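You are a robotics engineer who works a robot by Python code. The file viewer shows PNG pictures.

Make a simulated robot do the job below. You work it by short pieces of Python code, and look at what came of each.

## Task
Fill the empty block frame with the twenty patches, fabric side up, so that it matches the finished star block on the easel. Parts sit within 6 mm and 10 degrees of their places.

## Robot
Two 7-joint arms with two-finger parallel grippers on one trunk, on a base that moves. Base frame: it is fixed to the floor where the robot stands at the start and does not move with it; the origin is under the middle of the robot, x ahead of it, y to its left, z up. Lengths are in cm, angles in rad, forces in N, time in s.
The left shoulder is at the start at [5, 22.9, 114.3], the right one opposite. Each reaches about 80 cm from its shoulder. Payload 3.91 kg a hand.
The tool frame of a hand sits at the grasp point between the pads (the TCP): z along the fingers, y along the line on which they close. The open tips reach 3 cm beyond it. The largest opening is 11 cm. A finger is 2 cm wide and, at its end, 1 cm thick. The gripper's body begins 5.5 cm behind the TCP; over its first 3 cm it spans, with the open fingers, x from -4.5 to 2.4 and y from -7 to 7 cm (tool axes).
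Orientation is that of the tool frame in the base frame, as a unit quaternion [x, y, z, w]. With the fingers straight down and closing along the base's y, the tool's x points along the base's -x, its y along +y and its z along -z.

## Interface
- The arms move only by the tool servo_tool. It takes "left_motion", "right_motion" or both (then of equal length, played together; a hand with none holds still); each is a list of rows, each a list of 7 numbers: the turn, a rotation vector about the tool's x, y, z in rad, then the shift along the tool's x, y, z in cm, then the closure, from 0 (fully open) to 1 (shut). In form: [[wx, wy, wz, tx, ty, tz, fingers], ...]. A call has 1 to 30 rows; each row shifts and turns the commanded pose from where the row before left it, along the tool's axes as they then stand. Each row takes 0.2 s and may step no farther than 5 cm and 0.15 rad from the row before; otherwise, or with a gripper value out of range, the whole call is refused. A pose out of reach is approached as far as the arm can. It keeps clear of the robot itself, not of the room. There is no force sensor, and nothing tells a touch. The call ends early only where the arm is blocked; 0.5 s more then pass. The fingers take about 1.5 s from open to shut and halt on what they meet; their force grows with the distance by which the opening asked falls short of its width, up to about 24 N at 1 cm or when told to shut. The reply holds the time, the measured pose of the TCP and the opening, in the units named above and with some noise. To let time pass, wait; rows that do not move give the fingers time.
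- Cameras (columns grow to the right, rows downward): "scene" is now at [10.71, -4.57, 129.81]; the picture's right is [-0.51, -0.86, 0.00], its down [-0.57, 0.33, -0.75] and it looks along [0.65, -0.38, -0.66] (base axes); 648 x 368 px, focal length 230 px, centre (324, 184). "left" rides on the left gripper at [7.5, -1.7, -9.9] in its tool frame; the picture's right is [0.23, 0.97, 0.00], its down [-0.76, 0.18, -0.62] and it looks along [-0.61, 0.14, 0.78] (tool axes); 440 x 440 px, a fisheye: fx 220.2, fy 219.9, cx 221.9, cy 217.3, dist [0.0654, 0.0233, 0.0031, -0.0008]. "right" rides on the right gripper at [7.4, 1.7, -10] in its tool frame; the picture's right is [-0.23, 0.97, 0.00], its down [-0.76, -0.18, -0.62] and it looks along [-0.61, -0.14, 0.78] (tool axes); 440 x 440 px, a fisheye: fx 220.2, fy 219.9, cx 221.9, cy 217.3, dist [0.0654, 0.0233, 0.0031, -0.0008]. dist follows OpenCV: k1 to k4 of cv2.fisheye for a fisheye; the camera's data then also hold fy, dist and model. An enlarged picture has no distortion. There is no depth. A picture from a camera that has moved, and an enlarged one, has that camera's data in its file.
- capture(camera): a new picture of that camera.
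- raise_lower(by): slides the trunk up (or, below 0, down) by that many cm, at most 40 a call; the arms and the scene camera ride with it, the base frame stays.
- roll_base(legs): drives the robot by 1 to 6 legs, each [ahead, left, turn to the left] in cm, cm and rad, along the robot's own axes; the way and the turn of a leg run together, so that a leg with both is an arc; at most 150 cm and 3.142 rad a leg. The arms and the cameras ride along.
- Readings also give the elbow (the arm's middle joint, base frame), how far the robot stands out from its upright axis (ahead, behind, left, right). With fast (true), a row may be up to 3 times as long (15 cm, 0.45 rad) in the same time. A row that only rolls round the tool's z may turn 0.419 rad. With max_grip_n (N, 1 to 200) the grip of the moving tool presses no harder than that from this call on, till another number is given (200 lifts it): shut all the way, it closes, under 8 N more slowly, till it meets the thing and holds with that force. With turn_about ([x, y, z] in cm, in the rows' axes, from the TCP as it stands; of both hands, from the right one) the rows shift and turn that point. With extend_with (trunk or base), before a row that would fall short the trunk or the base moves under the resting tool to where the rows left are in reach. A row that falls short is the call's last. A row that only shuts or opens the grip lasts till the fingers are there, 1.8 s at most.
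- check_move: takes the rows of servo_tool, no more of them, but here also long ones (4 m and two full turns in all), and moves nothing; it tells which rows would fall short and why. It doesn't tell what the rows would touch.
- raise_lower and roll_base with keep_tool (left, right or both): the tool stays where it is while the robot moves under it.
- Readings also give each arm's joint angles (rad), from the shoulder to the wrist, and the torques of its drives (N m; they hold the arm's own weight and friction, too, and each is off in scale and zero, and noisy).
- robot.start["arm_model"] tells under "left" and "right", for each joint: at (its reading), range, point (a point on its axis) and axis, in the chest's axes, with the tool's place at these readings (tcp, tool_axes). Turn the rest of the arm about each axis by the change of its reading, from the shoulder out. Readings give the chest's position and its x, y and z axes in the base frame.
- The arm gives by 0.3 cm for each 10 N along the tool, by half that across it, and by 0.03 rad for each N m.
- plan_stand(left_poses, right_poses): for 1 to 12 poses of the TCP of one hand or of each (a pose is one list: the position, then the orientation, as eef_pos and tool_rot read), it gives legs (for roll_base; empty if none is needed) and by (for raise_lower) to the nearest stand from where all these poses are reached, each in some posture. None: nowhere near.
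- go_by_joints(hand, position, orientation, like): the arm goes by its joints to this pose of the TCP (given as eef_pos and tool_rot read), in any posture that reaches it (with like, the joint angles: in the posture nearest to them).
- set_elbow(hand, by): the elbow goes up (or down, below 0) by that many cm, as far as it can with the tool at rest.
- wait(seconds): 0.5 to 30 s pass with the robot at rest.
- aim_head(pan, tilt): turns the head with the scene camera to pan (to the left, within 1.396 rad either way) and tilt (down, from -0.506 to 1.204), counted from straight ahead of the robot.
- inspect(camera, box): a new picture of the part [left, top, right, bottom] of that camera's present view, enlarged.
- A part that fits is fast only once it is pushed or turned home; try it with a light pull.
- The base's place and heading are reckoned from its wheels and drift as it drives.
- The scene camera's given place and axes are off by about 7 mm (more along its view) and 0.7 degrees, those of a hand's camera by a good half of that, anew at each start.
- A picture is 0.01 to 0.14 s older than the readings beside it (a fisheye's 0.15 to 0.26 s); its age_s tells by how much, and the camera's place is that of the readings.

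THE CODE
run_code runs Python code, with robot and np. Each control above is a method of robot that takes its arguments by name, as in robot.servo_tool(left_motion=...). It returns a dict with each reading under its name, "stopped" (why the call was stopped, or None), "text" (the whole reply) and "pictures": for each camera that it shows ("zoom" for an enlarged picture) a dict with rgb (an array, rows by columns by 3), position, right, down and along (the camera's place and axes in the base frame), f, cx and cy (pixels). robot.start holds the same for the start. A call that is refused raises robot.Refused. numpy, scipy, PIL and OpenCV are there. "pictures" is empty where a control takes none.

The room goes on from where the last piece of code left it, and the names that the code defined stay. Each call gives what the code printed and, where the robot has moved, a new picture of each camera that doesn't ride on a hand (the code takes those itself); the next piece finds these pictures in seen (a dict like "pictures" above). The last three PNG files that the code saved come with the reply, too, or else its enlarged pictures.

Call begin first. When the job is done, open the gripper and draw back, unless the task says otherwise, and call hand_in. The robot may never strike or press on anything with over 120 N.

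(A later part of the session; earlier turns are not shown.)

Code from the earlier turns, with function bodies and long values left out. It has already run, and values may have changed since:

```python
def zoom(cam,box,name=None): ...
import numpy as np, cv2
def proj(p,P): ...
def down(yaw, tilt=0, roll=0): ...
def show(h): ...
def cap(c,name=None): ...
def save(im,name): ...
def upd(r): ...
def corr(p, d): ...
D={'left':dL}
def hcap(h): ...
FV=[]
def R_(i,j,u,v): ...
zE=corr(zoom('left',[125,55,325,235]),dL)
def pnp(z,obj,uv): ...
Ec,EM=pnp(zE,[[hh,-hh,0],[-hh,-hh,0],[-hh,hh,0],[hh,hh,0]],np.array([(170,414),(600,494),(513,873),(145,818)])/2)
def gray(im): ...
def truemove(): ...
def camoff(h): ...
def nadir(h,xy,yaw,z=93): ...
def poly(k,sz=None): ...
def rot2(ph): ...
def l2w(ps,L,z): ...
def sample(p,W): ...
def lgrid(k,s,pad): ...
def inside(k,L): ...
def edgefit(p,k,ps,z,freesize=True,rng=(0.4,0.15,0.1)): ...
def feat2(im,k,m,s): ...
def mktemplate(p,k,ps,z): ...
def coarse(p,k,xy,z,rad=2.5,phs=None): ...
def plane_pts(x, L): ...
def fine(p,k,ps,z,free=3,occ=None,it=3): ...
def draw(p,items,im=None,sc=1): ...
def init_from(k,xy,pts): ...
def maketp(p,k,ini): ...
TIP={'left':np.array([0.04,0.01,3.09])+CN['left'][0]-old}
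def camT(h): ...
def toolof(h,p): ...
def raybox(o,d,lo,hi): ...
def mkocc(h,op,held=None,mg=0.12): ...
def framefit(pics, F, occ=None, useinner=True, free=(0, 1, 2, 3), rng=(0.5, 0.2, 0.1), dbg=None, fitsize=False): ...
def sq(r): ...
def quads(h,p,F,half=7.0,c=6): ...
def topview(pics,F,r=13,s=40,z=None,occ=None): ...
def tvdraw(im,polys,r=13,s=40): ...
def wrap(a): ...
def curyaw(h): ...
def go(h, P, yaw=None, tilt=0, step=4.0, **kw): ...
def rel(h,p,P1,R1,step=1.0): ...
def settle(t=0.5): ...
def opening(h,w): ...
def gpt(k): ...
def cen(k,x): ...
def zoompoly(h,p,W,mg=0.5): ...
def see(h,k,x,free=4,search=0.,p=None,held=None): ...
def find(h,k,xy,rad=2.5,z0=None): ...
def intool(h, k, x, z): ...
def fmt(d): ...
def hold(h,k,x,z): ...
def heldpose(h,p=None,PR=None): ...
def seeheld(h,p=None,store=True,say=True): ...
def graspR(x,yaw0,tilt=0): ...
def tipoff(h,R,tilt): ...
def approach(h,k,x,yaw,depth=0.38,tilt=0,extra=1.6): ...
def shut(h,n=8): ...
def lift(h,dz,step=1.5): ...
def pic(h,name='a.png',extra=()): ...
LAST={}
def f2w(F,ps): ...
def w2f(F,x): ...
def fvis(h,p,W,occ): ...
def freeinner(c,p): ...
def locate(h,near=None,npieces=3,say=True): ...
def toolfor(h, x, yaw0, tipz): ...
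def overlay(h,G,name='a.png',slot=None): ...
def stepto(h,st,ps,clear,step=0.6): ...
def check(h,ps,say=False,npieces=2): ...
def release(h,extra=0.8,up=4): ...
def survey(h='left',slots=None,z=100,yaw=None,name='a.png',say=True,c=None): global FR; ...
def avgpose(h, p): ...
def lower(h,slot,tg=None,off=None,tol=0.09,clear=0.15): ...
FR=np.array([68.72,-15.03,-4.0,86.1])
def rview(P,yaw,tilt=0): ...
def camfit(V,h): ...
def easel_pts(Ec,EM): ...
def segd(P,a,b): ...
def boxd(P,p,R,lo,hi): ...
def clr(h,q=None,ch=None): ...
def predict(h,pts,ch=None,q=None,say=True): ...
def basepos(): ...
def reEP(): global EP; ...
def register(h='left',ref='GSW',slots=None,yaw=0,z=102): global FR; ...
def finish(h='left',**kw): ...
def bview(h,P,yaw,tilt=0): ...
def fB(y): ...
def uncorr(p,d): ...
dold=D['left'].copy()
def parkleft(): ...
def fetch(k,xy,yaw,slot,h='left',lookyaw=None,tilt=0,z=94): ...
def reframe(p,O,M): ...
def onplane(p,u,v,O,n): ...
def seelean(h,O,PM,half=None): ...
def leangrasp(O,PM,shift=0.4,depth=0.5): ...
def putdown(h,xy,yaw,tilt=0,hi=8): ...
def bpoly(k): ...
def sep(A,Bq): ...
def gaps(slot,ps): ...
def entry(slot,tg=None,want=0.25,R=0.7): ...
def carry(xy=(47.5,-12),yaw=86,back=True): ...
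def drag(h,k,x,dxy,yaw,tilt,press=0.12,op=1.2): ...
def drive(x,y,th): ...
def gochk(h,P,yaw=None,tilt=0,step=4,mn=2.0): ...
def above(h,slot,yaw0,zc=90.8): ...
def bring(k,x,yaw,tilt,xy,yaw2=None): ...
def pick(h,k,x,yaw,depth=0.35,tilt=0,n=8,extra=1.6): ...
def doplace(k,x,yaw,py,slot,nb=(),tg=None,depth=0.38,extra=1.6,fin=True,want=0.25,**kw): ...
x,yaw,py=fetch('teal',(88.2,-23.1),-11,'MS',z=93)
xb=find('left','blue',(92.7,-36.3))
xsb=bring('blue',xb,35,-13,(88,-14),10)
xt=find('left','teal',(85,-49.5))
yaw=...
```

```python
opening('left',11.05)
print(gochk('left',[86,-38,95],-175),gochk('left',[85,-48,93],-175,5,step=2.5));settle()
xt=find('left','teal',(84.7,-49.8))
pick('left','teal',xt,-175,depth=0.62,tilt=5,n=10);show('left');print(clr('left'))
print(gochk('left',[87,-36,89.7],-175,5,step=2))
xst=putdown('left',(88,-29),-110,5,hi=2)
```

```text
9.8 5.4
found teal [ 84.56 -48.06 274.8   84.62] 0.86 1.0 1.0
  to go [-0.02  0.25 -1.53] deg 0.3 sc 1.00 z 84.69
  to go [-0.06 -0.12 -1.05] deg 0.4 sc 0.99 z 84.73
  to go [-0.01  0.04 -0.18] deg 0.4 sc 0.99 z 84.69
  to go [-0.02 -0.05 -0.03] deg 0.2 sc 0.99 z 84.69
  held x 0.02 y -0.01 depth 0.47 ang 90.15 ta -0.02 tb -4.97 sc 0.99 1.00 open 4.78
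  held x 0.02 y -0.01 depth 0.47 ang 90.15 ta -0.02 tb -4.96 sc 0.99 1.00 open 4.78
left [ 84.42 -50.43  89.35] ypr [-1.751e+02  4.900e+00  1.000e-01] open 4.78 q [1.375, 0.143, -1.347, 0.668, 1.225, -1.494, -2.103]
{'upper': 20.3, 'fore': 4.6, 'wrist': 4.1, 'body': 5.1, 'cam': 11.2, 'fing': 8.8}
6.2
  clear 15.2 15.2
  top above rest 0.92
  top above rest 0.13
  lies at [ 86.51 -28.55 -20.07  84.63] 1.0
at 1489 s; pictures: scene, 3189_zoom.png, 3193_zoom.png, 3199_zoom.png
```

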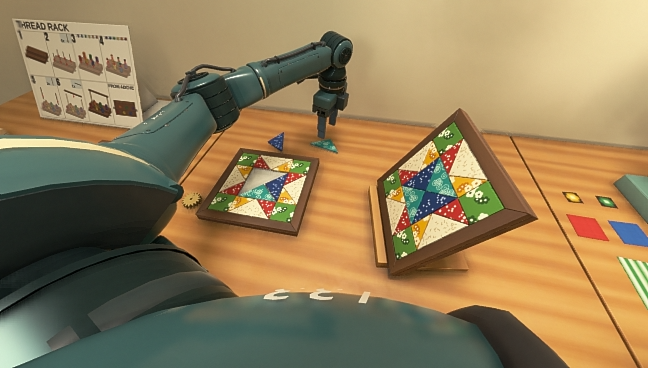

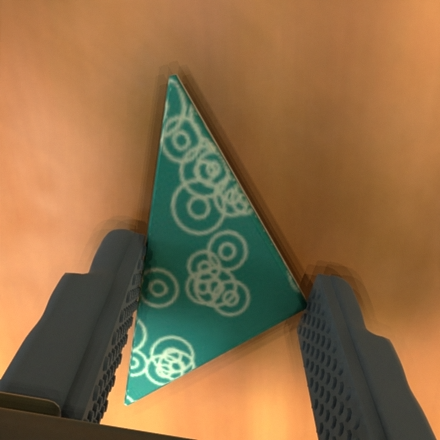

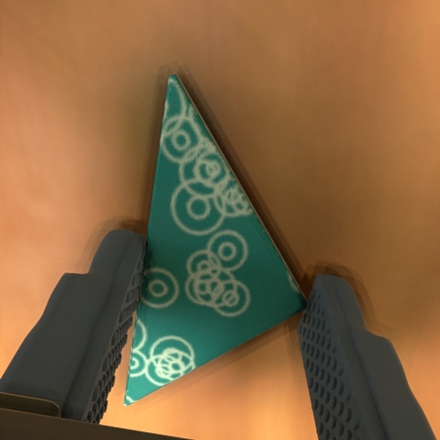

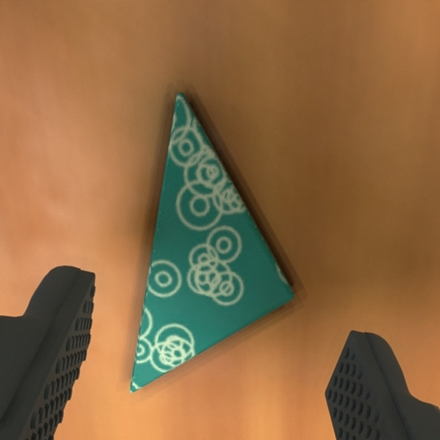

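```python
x,yaw,py=fetch('blue',cen('blue',xsb)[:2],-170,'MW',z=93)
ok=doplace('blue',x,yaw,-4.5,'MW',['CW','RW','YW','MS','ME','CN','RN','YN'],tg=np.array([-0.1,5.12,-90.]),depth=0.38)
entry('MN',np.array([5.03,0,180.]),0.4)
```

```text
found blue [ 88.19 -15.52  99.64  84.73] 0.97 1.0 1.0
grasp yaw -170 place yaw -4
entry offset [ 0.2  -0.32] {'GSW': 0.55, 'GNW': 0.41, 'YS': 0.57, 'CW': 0.27, 'YW': 0.42, 'RW': 0.3, 'RN': 0.42, 'ME': 0.33, 'MS': 0.25} | final {'GSW': 0.25, 'GNW': 0.48, 'YS': 0.37, 'CW': -0.06, 'YW': 0.1, 'RW': -0.02, 'MS': 0.34}
  to go [ 0.34 -0.04 -1.55] deg 0.4 sc 0.99 z 84.62
  to go [-0.06  0.18 -0.6 ] deg 0.2 sc 0.99 z 84.83
  to go [ 0.01  0.06 -0.09] deg 0.5 sc 0.99 z 84.66
  to go [ 0.   -0.06 -0.07] deg 0.2 sc 0.99 z 84.68
  to go [ 0.08  0.09 -0.06] deg 0.6 sc 0.99 z 84.70
  to go [ 0.03 -0.05  0.04] deg 0.3 sc 0.99 z 84.58
  held x 0.02 y -0.02 depth 0.41 ang -89.50 ta 0.09 tb 0.29 sc 0.99 1.00 open 4.78
  held x 0.01 y -0.02 depth 0.40 ang -89.49 ta 0.05 tb 0.34 sc 0.99 1.00 open 4.78
left [ 69.04 -12.98  90.9 ] ypr [-4.1  0.2 -0.2] open 4.78 q [0.939, 1.545, -1.121, 2.066, 1.475, -1.419, 0.892]
  held x 0.02 y -0.03 depth 0.42 ang -89.53 ta 0.05 tb 0.20 sc 0.99 1.00 open 4.78
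  frame [ 68.83 -15.38  -4.5   86.11] e 0.001 [(0, 1, 72, 0.0), (0, 2, 85, -0.0), (0, 3, 54, -0.001)]
    YS [ 0.    0.01 -0.07  0.05]
    MS [ 0.01  0.02 -0.02 -0.05]
    GSW [-0.01 -0.   -0.   -0.01]
  off [-0.15 -0.05] -0.0 deg; tips 1.76 top 2.16 tilt 0.3 -0.1 | F [ 68.83 -15.38  -4.5   86.11] {'YS': [0.0, 0.01], 'MS': [0.01, 0.02], 'GSW': [-0.01, -0.0]}
  off [0.04 0.18] 0.5 deg; tips 0.69 top 1.08 tilt 0.2 0.6 | F [ 68.8  -15.41  -4.59  86.05] {'YS': [-0.0, 0.01], 'MS': [0.0, 0.02]}
  off [ 0.03 -0.09] -0.1 deg; tips 0.69 top 1.11 tilt -0.2 0.1 | F [ 68.72 -15.49  -4.47  86.18] {'YS': [0.0, -0.01], 'MS': [0.01, 0.0]}
  off [ 0.02 -0.07] -0.0 deg; tips 0.17 top 0.59 tilt -0.1 0.2 | F [ 68.78 -15.43  -4.52  86.01] {'YS': [0.0, 0.01], 'MS': [0.0, 0.02]}
  off [-0.04 -0.02] 0.0 deg; tips 0.27 top 0.68 tilt -0.0 0.1 | F [ 68.89 -15.36  -4.51  86.21] {'YS': [0.0, 0.02], 'MS': [0.01, 0.02]}
lined up: True
frame [ 68.87 -15.38  -4.46  86.06] e 0.000 215
   MW from nominal [-0.11  0.04] 0.0 deg; moved [ 0.03 -0.14]; dz 0.01 tilt -0.3 -0.3 sc 1.00 vis 1.00
   CW from nominal [-0.04 -0.04] 0.2 deg; moved [-0.01  0.03]; dz -0.07 tilt -0.0 0.1 sc 0.99 vis 1.00
   RW from nominal [-0.08  0.04] 0.1 deg; moved [-0.    0.01]; dz 0.00 tilt -0.0 -0.1 sc 1.00 vis 1.00
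   YW from nominal [0.07 0.15] 0.3 deg; moved [-0.02 -0.01]; dz 0.03 tilt 0.2 0.1 sc 1.00 vis 1.00
   MS from nominal [-0.15 -0.04] 0.1 deg; moved [-0.01  0.01]; dz -0.08 tilt 0.2 0.1 sc 1.00 vis 1.00
   ME from nominal [-0.05 -0.2 ] -0.2 deg; moved [-0.    0.01]; dz 0.02 tilt -0.3 -0.1 sc 1.00 vis 1.00
   CN from nominal [0.06 0.03] 0.1 deg; moved [-0.01 -0.  ]; dz -0.06 tilt 0.2 0.2 sc 0.99 vis 1.00
   RN from nominal [0.2  0.19] -0.1 deg; moved [-0.01  0.  ]; dz 0.04 tilt -0.1 0.0 sc 1.00 vis 1.00
   YN from nominal [ 0.07 -0.05] 1.0 deg; moved [-0.  0.]; dz 0.07 tilt 0.2 0.1 sc 1.00 vis 1.00
entry offset [-0.17 -0.05] {'GNW': 0.53, 'GNE': 0.35, 'YW': 0.52, 'RE': 0.41, 'CN': 0.33, 'YN': 0.24, 'RN': 0.42, 'ME': 0.23, 'MS': 0.33, 'MW': 0.24} | final {'GNW': 0.42, 'GNE': 0.33, 'YW': 0.47, 'RE': 0.46, 'CN': 0.16, 'YN': 0.06, 'RN': 0.24, 'ME': 0.39, 'MS': 0.5, 'MW': 0.33}
at 1522 s; pictures: scene, b.png, a.png
```

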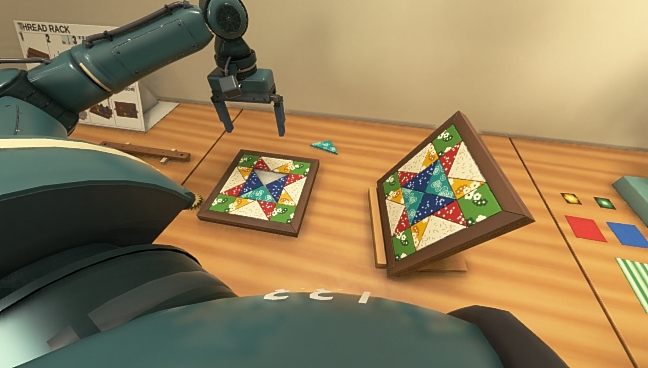

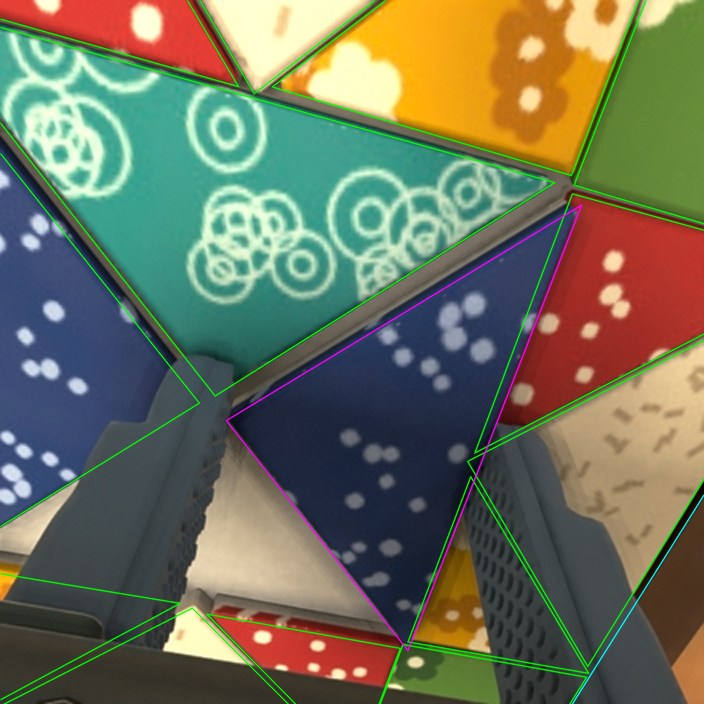

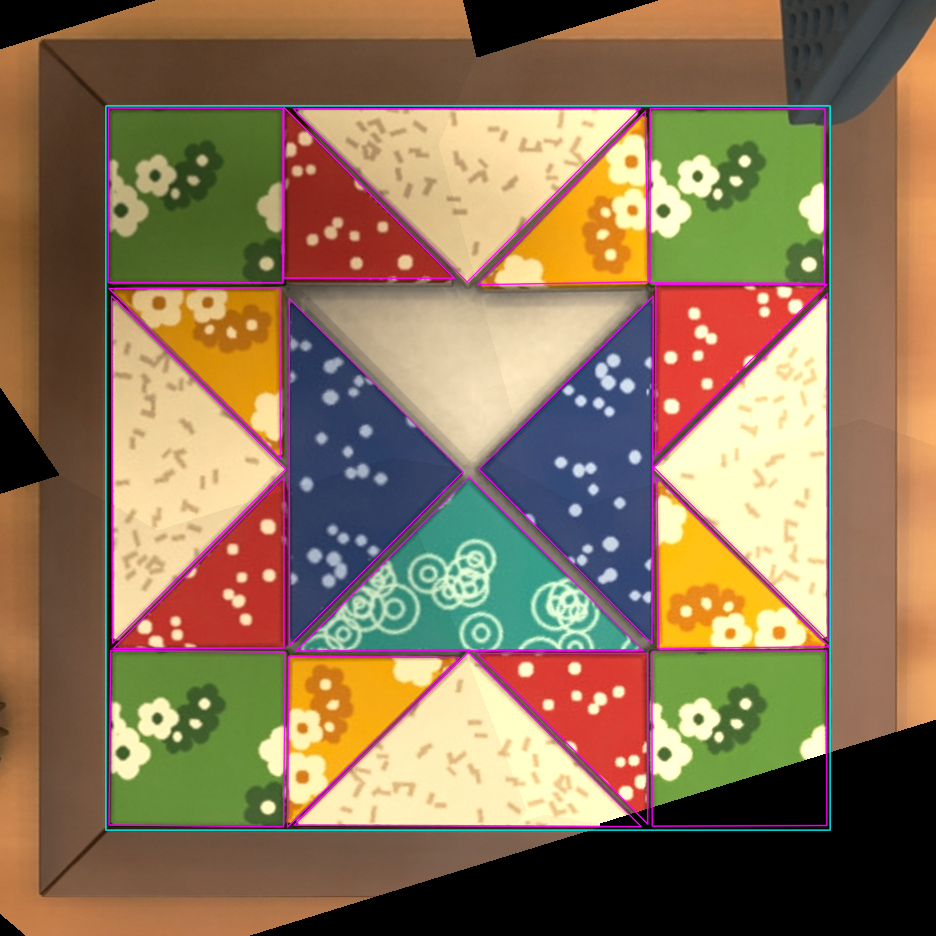

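```python
x,yaw,py=fetch('teal',cen('teal',xst)[:2],70,'MN',z=93)
ok=doplace('teal',x,yaw,py,'MN',tg=np.array([4.89,-0.04,180.]),depth=0.34,fin=False,want=0.4,tol=0.08)
```

```text
found teal [ 86.5  -28.68 339.85  84.58] 0.96 1.0 1.0
grasp yaw 70 place yaw -94
entry offset [-0.02  0.  ] {'GNW': 0.52, 'GNE': 0.36, 'YW': 0.51, 'RE': 0.42, 'CN': 0.32, 'YN': 0.23, 'RN': 0.41, 'ME': 0.24, 'MS': 0.34, 'MW': 0.24} | final {'GNW': 0.51, 'GNE': 0.35, 'YW': 0.51, 'RE': 0.42, 'CN': 0.3, 'YN': 0.2, 'RN': 0.38, 'ME': 0.26, 'MS': 0.36, 'MW': 0.26}
  to go [-0.09  0.1  -1.46] deg 0.2 sc 0.99 z 84.65
  to go [ 0.04 -0.01 -0.61] deg 0.3 sc 0.99 z 84.61
  to go [-0.03 -0.04  0.01] deg 0.3 sc 0.99 z 84.76
  held x 0.05 y -0.02 depth 0.36 ang -90.07 ta 0.22 tb 0.09 sc 0.99 1.00 open 4.77
  held x 0.05 y -0.02 depth 0.36 ang -90.07 ta 0.22 tb 0.09 sc 0.99 1.00 open 4.77
left [ 71.24 -15.36  90.89] ypr [-93.9   0.2   0.2] open 4.77 q [1.035, 1.428, -1.18, 1.997, 1.443, -1.473, -0.641]
  held x 0.05 y -0.02 depth 0.36 ang -90.07 ta 0.18 tb 0.08 sc 0.99 1.00 open 4.77
  frame [ 68.97 -15.43  -4.46  86.12] e 0.001 [(0, 0, 72, -0.001), (0, 1, 83, 0.0), (0, 2, 52, 0.001)]
    YW [ 0.01 -0.    0.01  0.04]
    MW [0.02 0.   0.07 0.  ]
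    RN [ 0.01 -0.    0.02  0.01]
  off [-0.22  0.12] 0.6 deg; tips 1.61 top 1.97 tilt 0.1 -0.1 | F [ 68.97 -15.43  -4.46  86.12] {'YW': [0.01, -0.0], 'MW': [0.02, 0.0], 'RN': [0.01, -0.0]}
  off [ 0.08 -0.02] -0.3 deg; tips 0.77 top 1.13 tilt 0.1 0.5 | F [ 68.84 -15.4   -4.46  86.08] {'YW': [0.01, -0.0], 'MW': [0.02, -0.0]}
  off [-0.03 -0.05] 0.3 deg; tips 0.21 top 0.57 tilt 0.1 -0.2 | F [ 68.93 -15.23  -4.48  86.11] {'YW': [-0.0, -0.01], 'MW': [0.01, -0.01]}
  off [ 0.1 -0. ] -0.3 deg; tips 0.23 top 0.56 tilt 0.6 0.1 | F [ 68.93 -15.35  -4.57  86.09] {'YW': [0.01, -0.0], 'MW': [0.01, 0.0]}
  off [-0.06 -0.02] 0.2 deg; tips 0.13 top 0.49 tilt 0.1 -0.1 | F [ 68.94 -15.38  -4.58  86.14] {'YW': [-0.0, -0.01], 'MW': [0.01, 0.0]}
lined up: True
at 1547 s; pictures: scene, b.png
```

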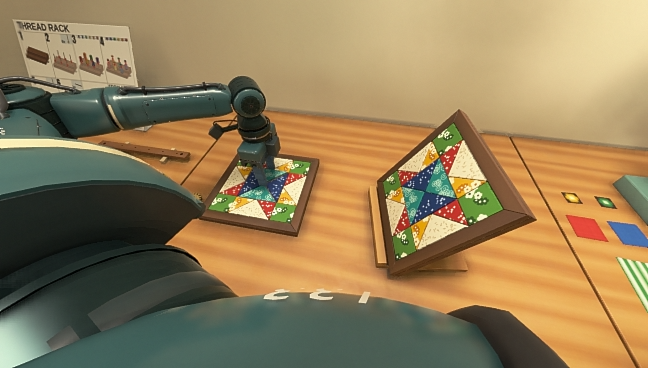

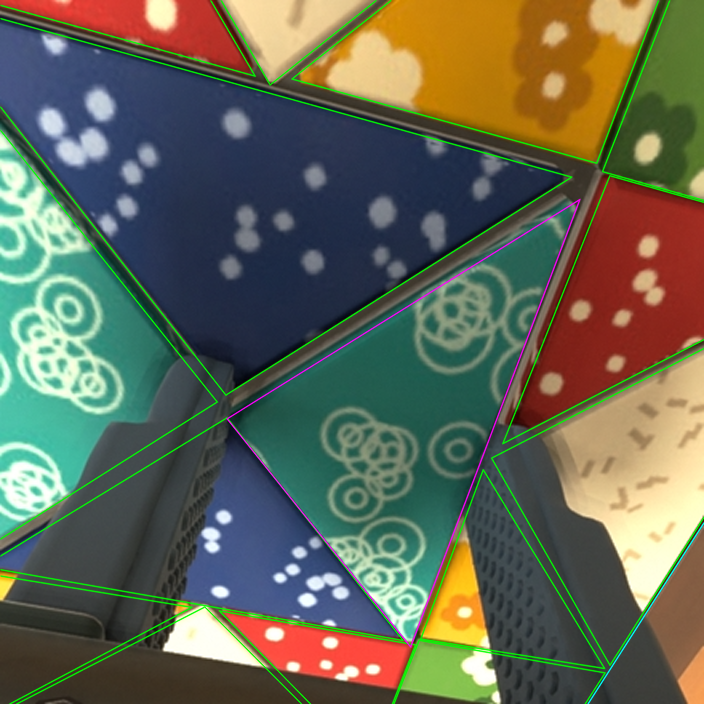

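```python
tg=np.array([4.94,-0.04,180.])
stepto('left',LAST['st'],tg,0.15,0.3);st,e,ea,tz=check('left',tg);LAST['placed']=('MN',w2f(st[1],st[2]))
print({k:round(float(v),2) for k,v in gaps('MN',LAST['placed'][1][:3]).items() if v<0.45})
assert min(gaps('MN',LAST['placed'][1][:3]).values())>0.03
DRAW=False
finish(z=104)
```

```text
off [-0.08 -0.1 ] -0.3 deg; tips 0.17 top 0.52 tilt 0.0 0.4 | F [ 68.9  -15.27  -4.56  85.99] {'YW': [0.0, -0.01], 'MW': [0.01, -0.0]}
{'GNE': 0.31, 'RE': 0.31, 'CN': 0.33, 'YN': 0.24, 'RN': 0.4, 'ME': 0.17, 'MS': 0.33, 'MW': 0.29}
frame [ 68.92 -15.35  -4.49  86.07] e 0.001 221
   GSW from nominal [-0.03  0.02] -0.6 deg; moved [-0.01 -0.01]; dz -0.01 tilt -0.2 0.0 sc 1.00 vis 1.00
   GNW from nominal [0.06 0.07] -0.1 deg; moved [-0.01 -0.  ]; dz -0.01 tilt -0.2 0.1 sc 1.00 vis 1.00
   GNE from nominal [0.05 0.  ] -0.2 deg; moved [-0.01 -0.02]; dz 0.01 tilt 0.2 -0.0 sc 1.00 vis 1.00
   GSE from nominal [-0.04 -0.02] 0.1 deg; moved [-0.02  0.01]; dz 0.05 tilt -0.1 0.6 sc 1.00 vis 0.75
   CS from nominal [-0.03  0.02] -0.3 deg; moved [-0.01  0.02]; dz -0.06 tilt 0.0 0.1 sc 1.00 vis 1.00
   YS from nominal [-0.17  0.08] -0.5 deg; moved [-0.01  0.02]; dz 0.08 tilt -0.1 -0.0 sc 1.00 vis 1.00
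   RS from nominal [-0.09 -0.05] -0.0 deg; moved [-0.01  0.02]; dz 0.05 tilt -0.2 -0.0 sc 1.00 vis 0.98
   CW from nominal [-0.04 -0.04] 0.2 deg; moved [ 0. -0.]; dz -0.07 tilt -0.1 0.1 sc 0.99 vis 1.00
   YW from nominal [0.07 0.15] 0.2 deg; moved [-0. -0.]; dz 0.02 tilt 0.2 0.2 sc 1.00 vis 1.00
   CE from nominal [ 0.   -0.06] 0.0 deg; moved [-0.02 -0.  ]; dz -0.05 tilt -0.1 0.1 sc 1.00 vis 1.00
   RW from nominal [-0.08  0.05] 0.1 deg; moved [0.   0.01]; dz 0.04 tilt -0.0 -0.0 sc 1.00 vis 1.00
   YE from nominal [-0.09 -0.2 ] 0.5 deg; moved [-0.02  0.01]; dz 0.10 tilt -0.3 -0.1 sc 1.00 vis 1.00
   RE from nominal [ 0.15 -0.15] -0.1 deg; moved [-0.02 -0.  ]; dz 0.09 tilt -0.0 0.1 sc 1.00 vis 1.00
   CN from nominal [0.06 0.03] 0.1 deg; moved [0.   0.01]; dz -0.03 tilt 0.0 0.1 sc 0.99 vis 1.00
   YN from nominal [ 0.06 -0.06] 0.9 deg; moved [-0.01 -0.  ]; dz 0.07 tilt 0.2 0.2 sc 1.00 vis 1.00
   RN from nominal [0.2 0.2] -0.1 deg; moved [0. 0.]; dz 0.08 tilt -0.0 -0.0 sc 1.00 vis 1.00
   ME from nominal [-0.05 -0.2 ] -0.3 deg; moved [-0.01 -0.  ]; dz 0.02 tilt -0.4 -0.0 sc 1.00 vis 1.00
   MS from nominal [-0.15 -0.04] 0.1 deg; moved [-0.  0.]; dz -0.08 tilt 0.3 0.1 sc 1.00 vis 1.00
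   MW from nominal [-0.11  0.05] 0.0 deg; moved [0.   0.01]; dz 0.05 tilt -0.2 -0.2 sc 1.00 vis 1.00
   MN from nominal [-0.15 -0.1 ] -0.4 deg; moved [-0.09  0.04]; dz -0.05 tilt 0.2 0.1 sc 0.99 vis 1.00
at 1556 s; pictures: scene, a.png
```

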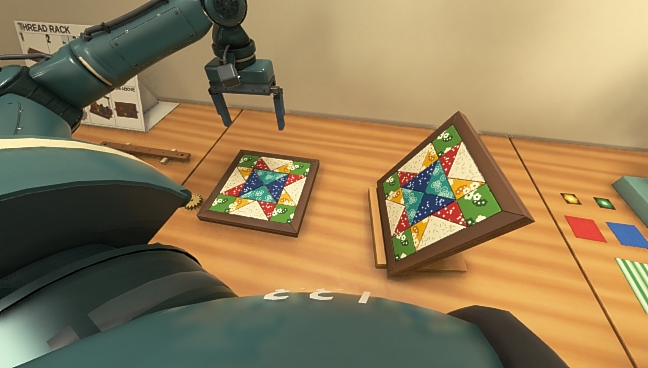

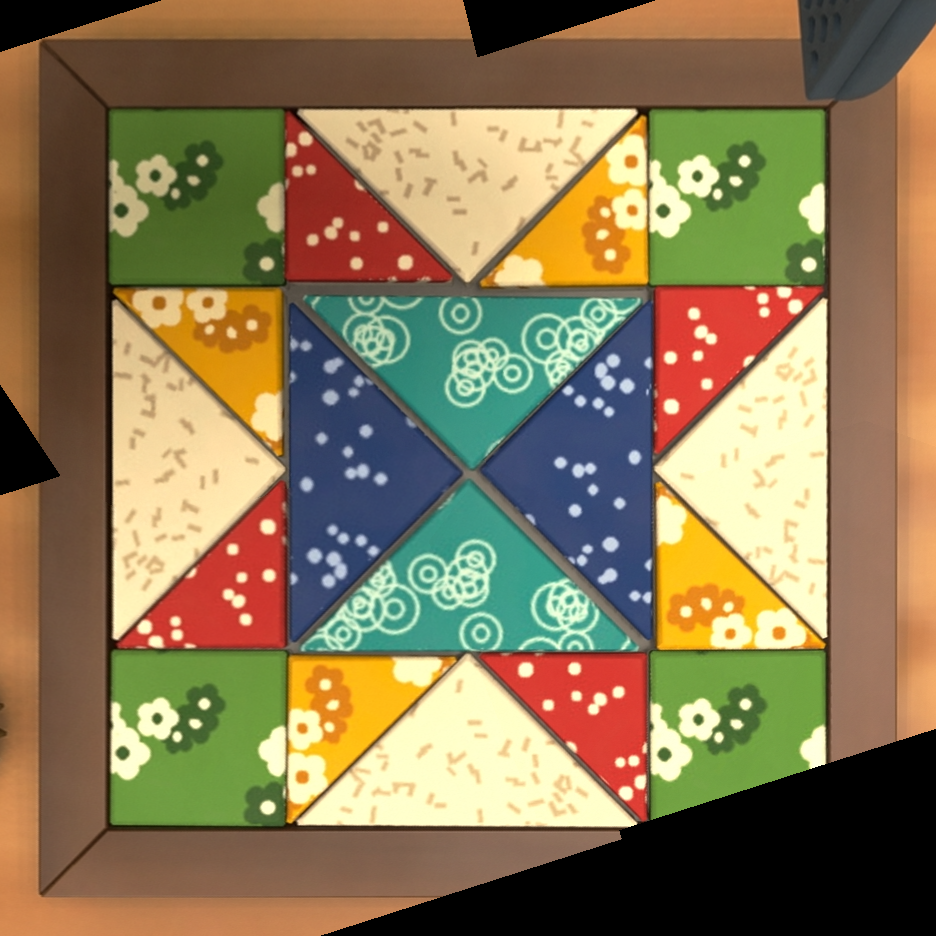

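```python
zs,G=LAST['sv'];mine=topview(zs,G,r=12.5,s=26,occ=mkocc('left',11))
A=12.5-(np.arange(650)+.5)/26;Lm=np.stack(np.meshgrid(A,A,indexing='ij'),-1)
Wm=Ec+Lm[...,0:1]*EM[:,1]-Lm[...,1:2]*EM[:,0];model,m=sample(zE,Wm)
save(np.hstack([model,mine]),'a.png')
# frame against static things, then and now (fisheye views from the same place)
pold=corr(uncorr(FV[0][0],dold),D['left']);Gold=framefit([corr(uncorr(z,dold),D['left']) for z in FV[0][1]],[68.94,-15.37,-4,86.12],mkocc('left',11),rng=(.5,.2,.1))[0];print(Gold.round(2))
Pold=toolof('left',pold)[0];loc=(Pold[:2]-Gold[:2])@rot2(Gold[2])
gochk('left',np.r_[l2w(FR,loc,0)[:2],Pold[2]],FR[2]-Gold[2]);settle()
pn=hcap('left');Gn=framefit(quads('left',pn,FR),FR,mkocc('left',11),useinner=False)[0];print(Gn.round(2))
def side(p,G,z):
    X=8-(np.arange(800)+.5)/40;Y=28-(np.arange(700)+.5)/40;L=np.stack(np.meshgrid(X-4,Y,indexing='ij'),-1);im,_=sample(p,l2w(G,L,z));return im
a,b=side(pold,Gold,85.0),side(pn,Gn,85.0);save(np.hstack([a,b]),'b.png')
ga,gb=[cv2.cvtColor(i,cv2.COLOR_RGB2GRAY).astype(np.float32) for i in(a,b)]
T=ga[380:600,360:590];r=cv2.matchTemplate(gb,T,cv2.TM_CCOEFF_NORMED);_,mx,_,(u,v)=cv2.minMaxLoc(r);print('frame moved by (X,Y)',(v-380)/40,(u-360)/40,mx)
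```

```text
[ 69.03 -15.39  -3.97  86.02]
[ 68.74 -15.39  -4.53  86.15]
frame moved by (X,Y) -0.175 0.325 0.9505953192710876
at 1557 s; pictures: scene, a.png, b.png
```

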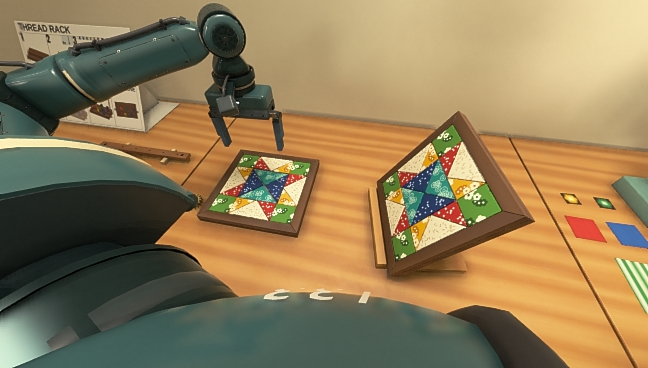

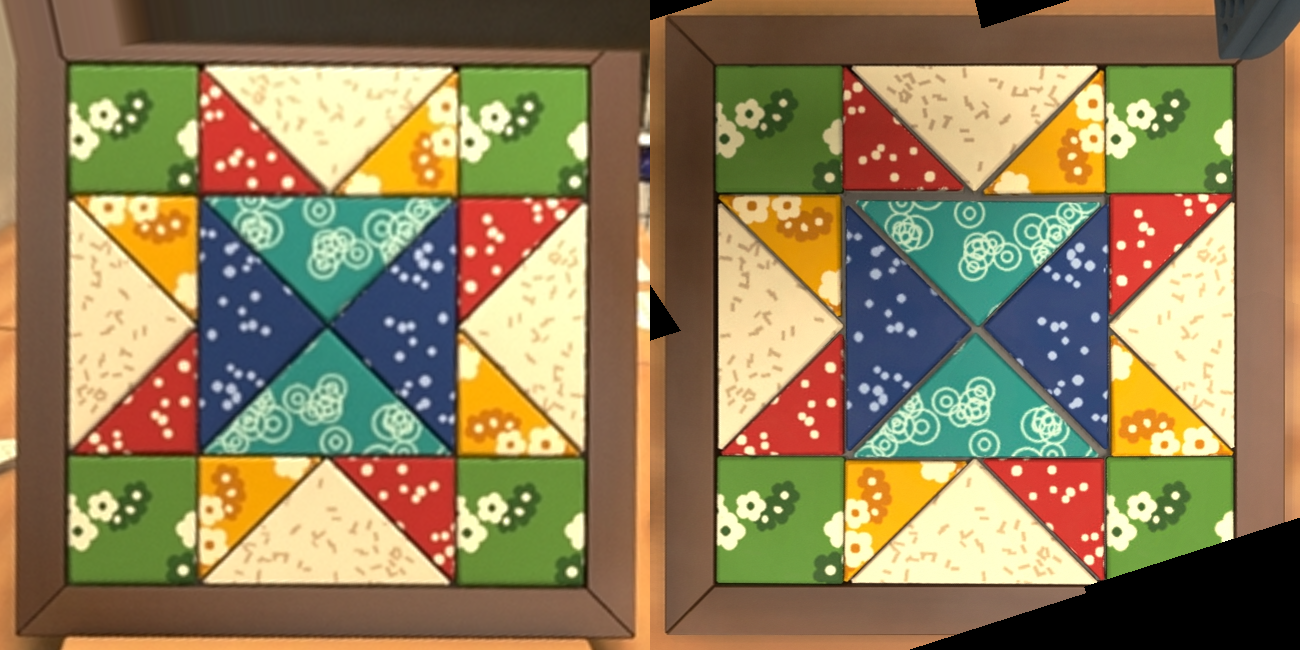

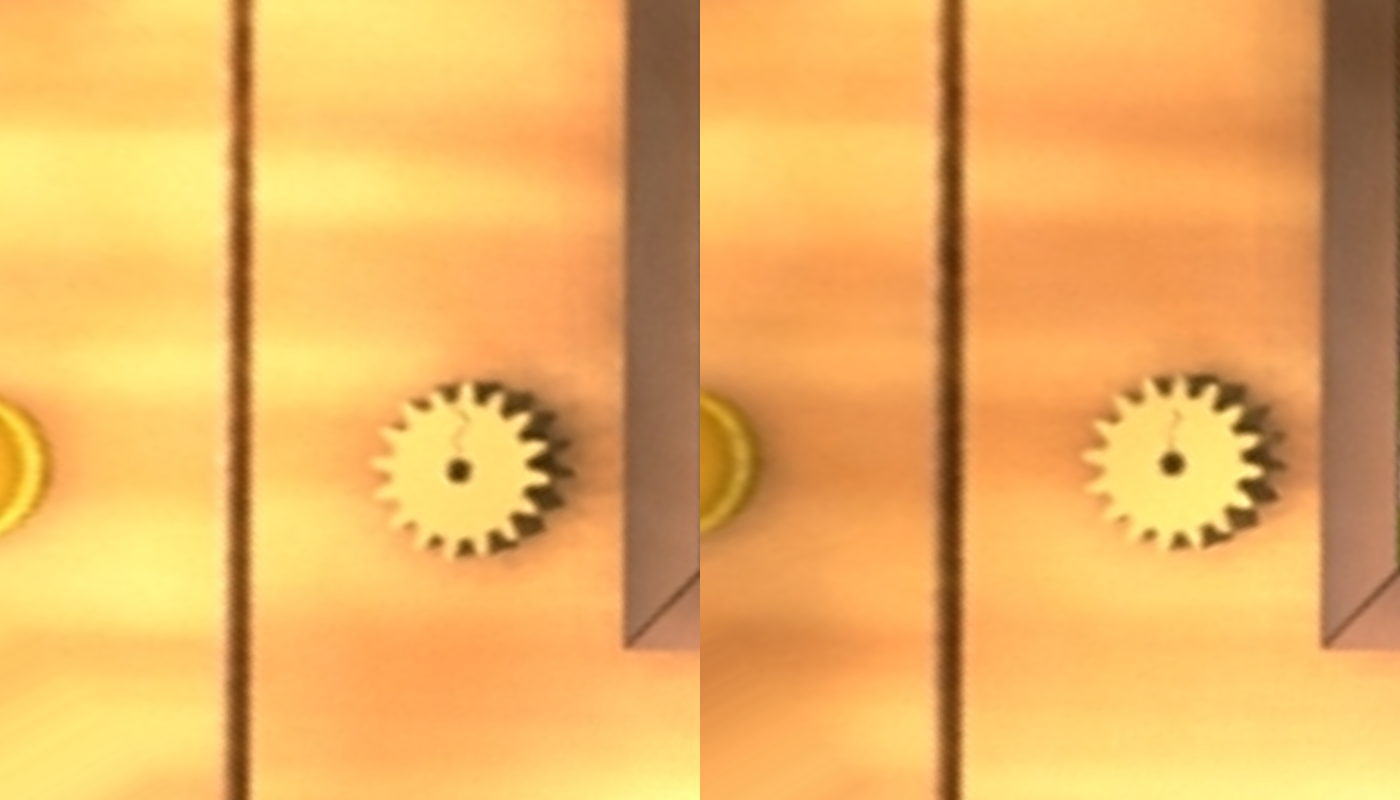

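```python
gochk('left',[70,2,108],-20)
opening('left',11.05);opening('right',11.05)
upd(robot.raise_lower(by=5))
b=basepos();drive(b[0]-14,b[1],b[2])
upd(robot.aim_head(pan=0.5,tilt=0.78));settle(2)
show('left');show('right')
sc_=cap('scene');c=proj(sc_,[66,-32,90]);z=zoom('scene',[c[0]-135,c[1]-76,c[0]+135,c[1]+76],'a.png')
c=proj(sc_,[*FR[:2],86]);z=zoom('scene',[c[0]-62,c[1]-36,c[0]+62,c[1]+36],'b.png')
```

```text
base [  7.21  -35.77   -0.438] chest z 120.32
left [ 56.42   1.74 112.79] ypr [-20.4   0.   -0.5] open 10.98 q [1.325, 1.801, -1.011, 1.785, 1.707, -1.871, 0.108]
right [ 25.94 -79.86 117.77] ypr [-13.7   0.1  -0. ] open 11.0 q [1.979, 1.234, -1.477, 2.009, 1.916, -1.944, 0.648]
at 1566 s; pictures: scene, a.png, b.png
```

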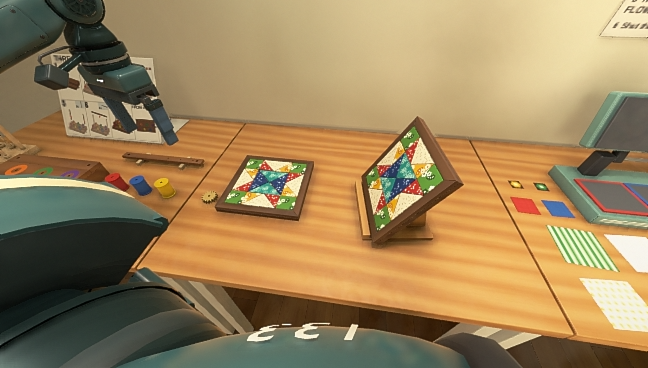

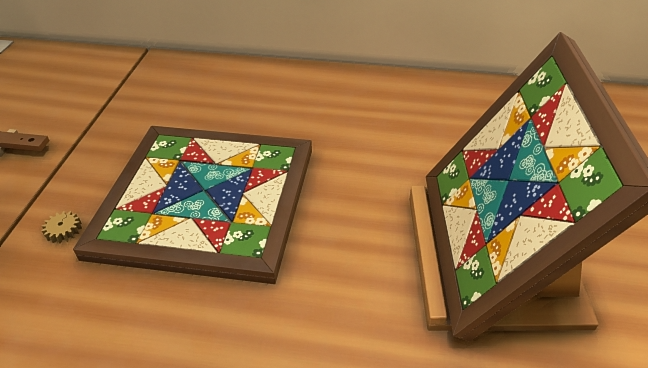

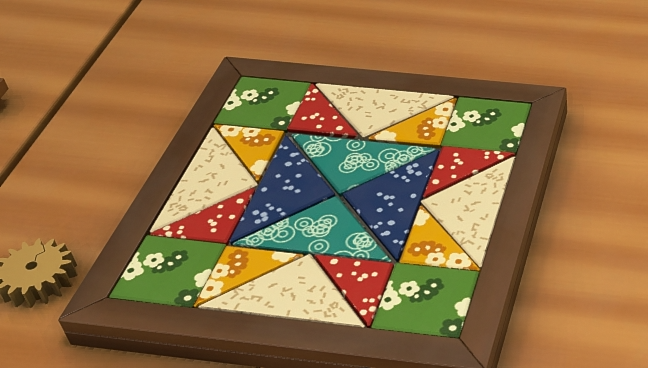

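Request:
hand_in()

```text
Handed in.
```

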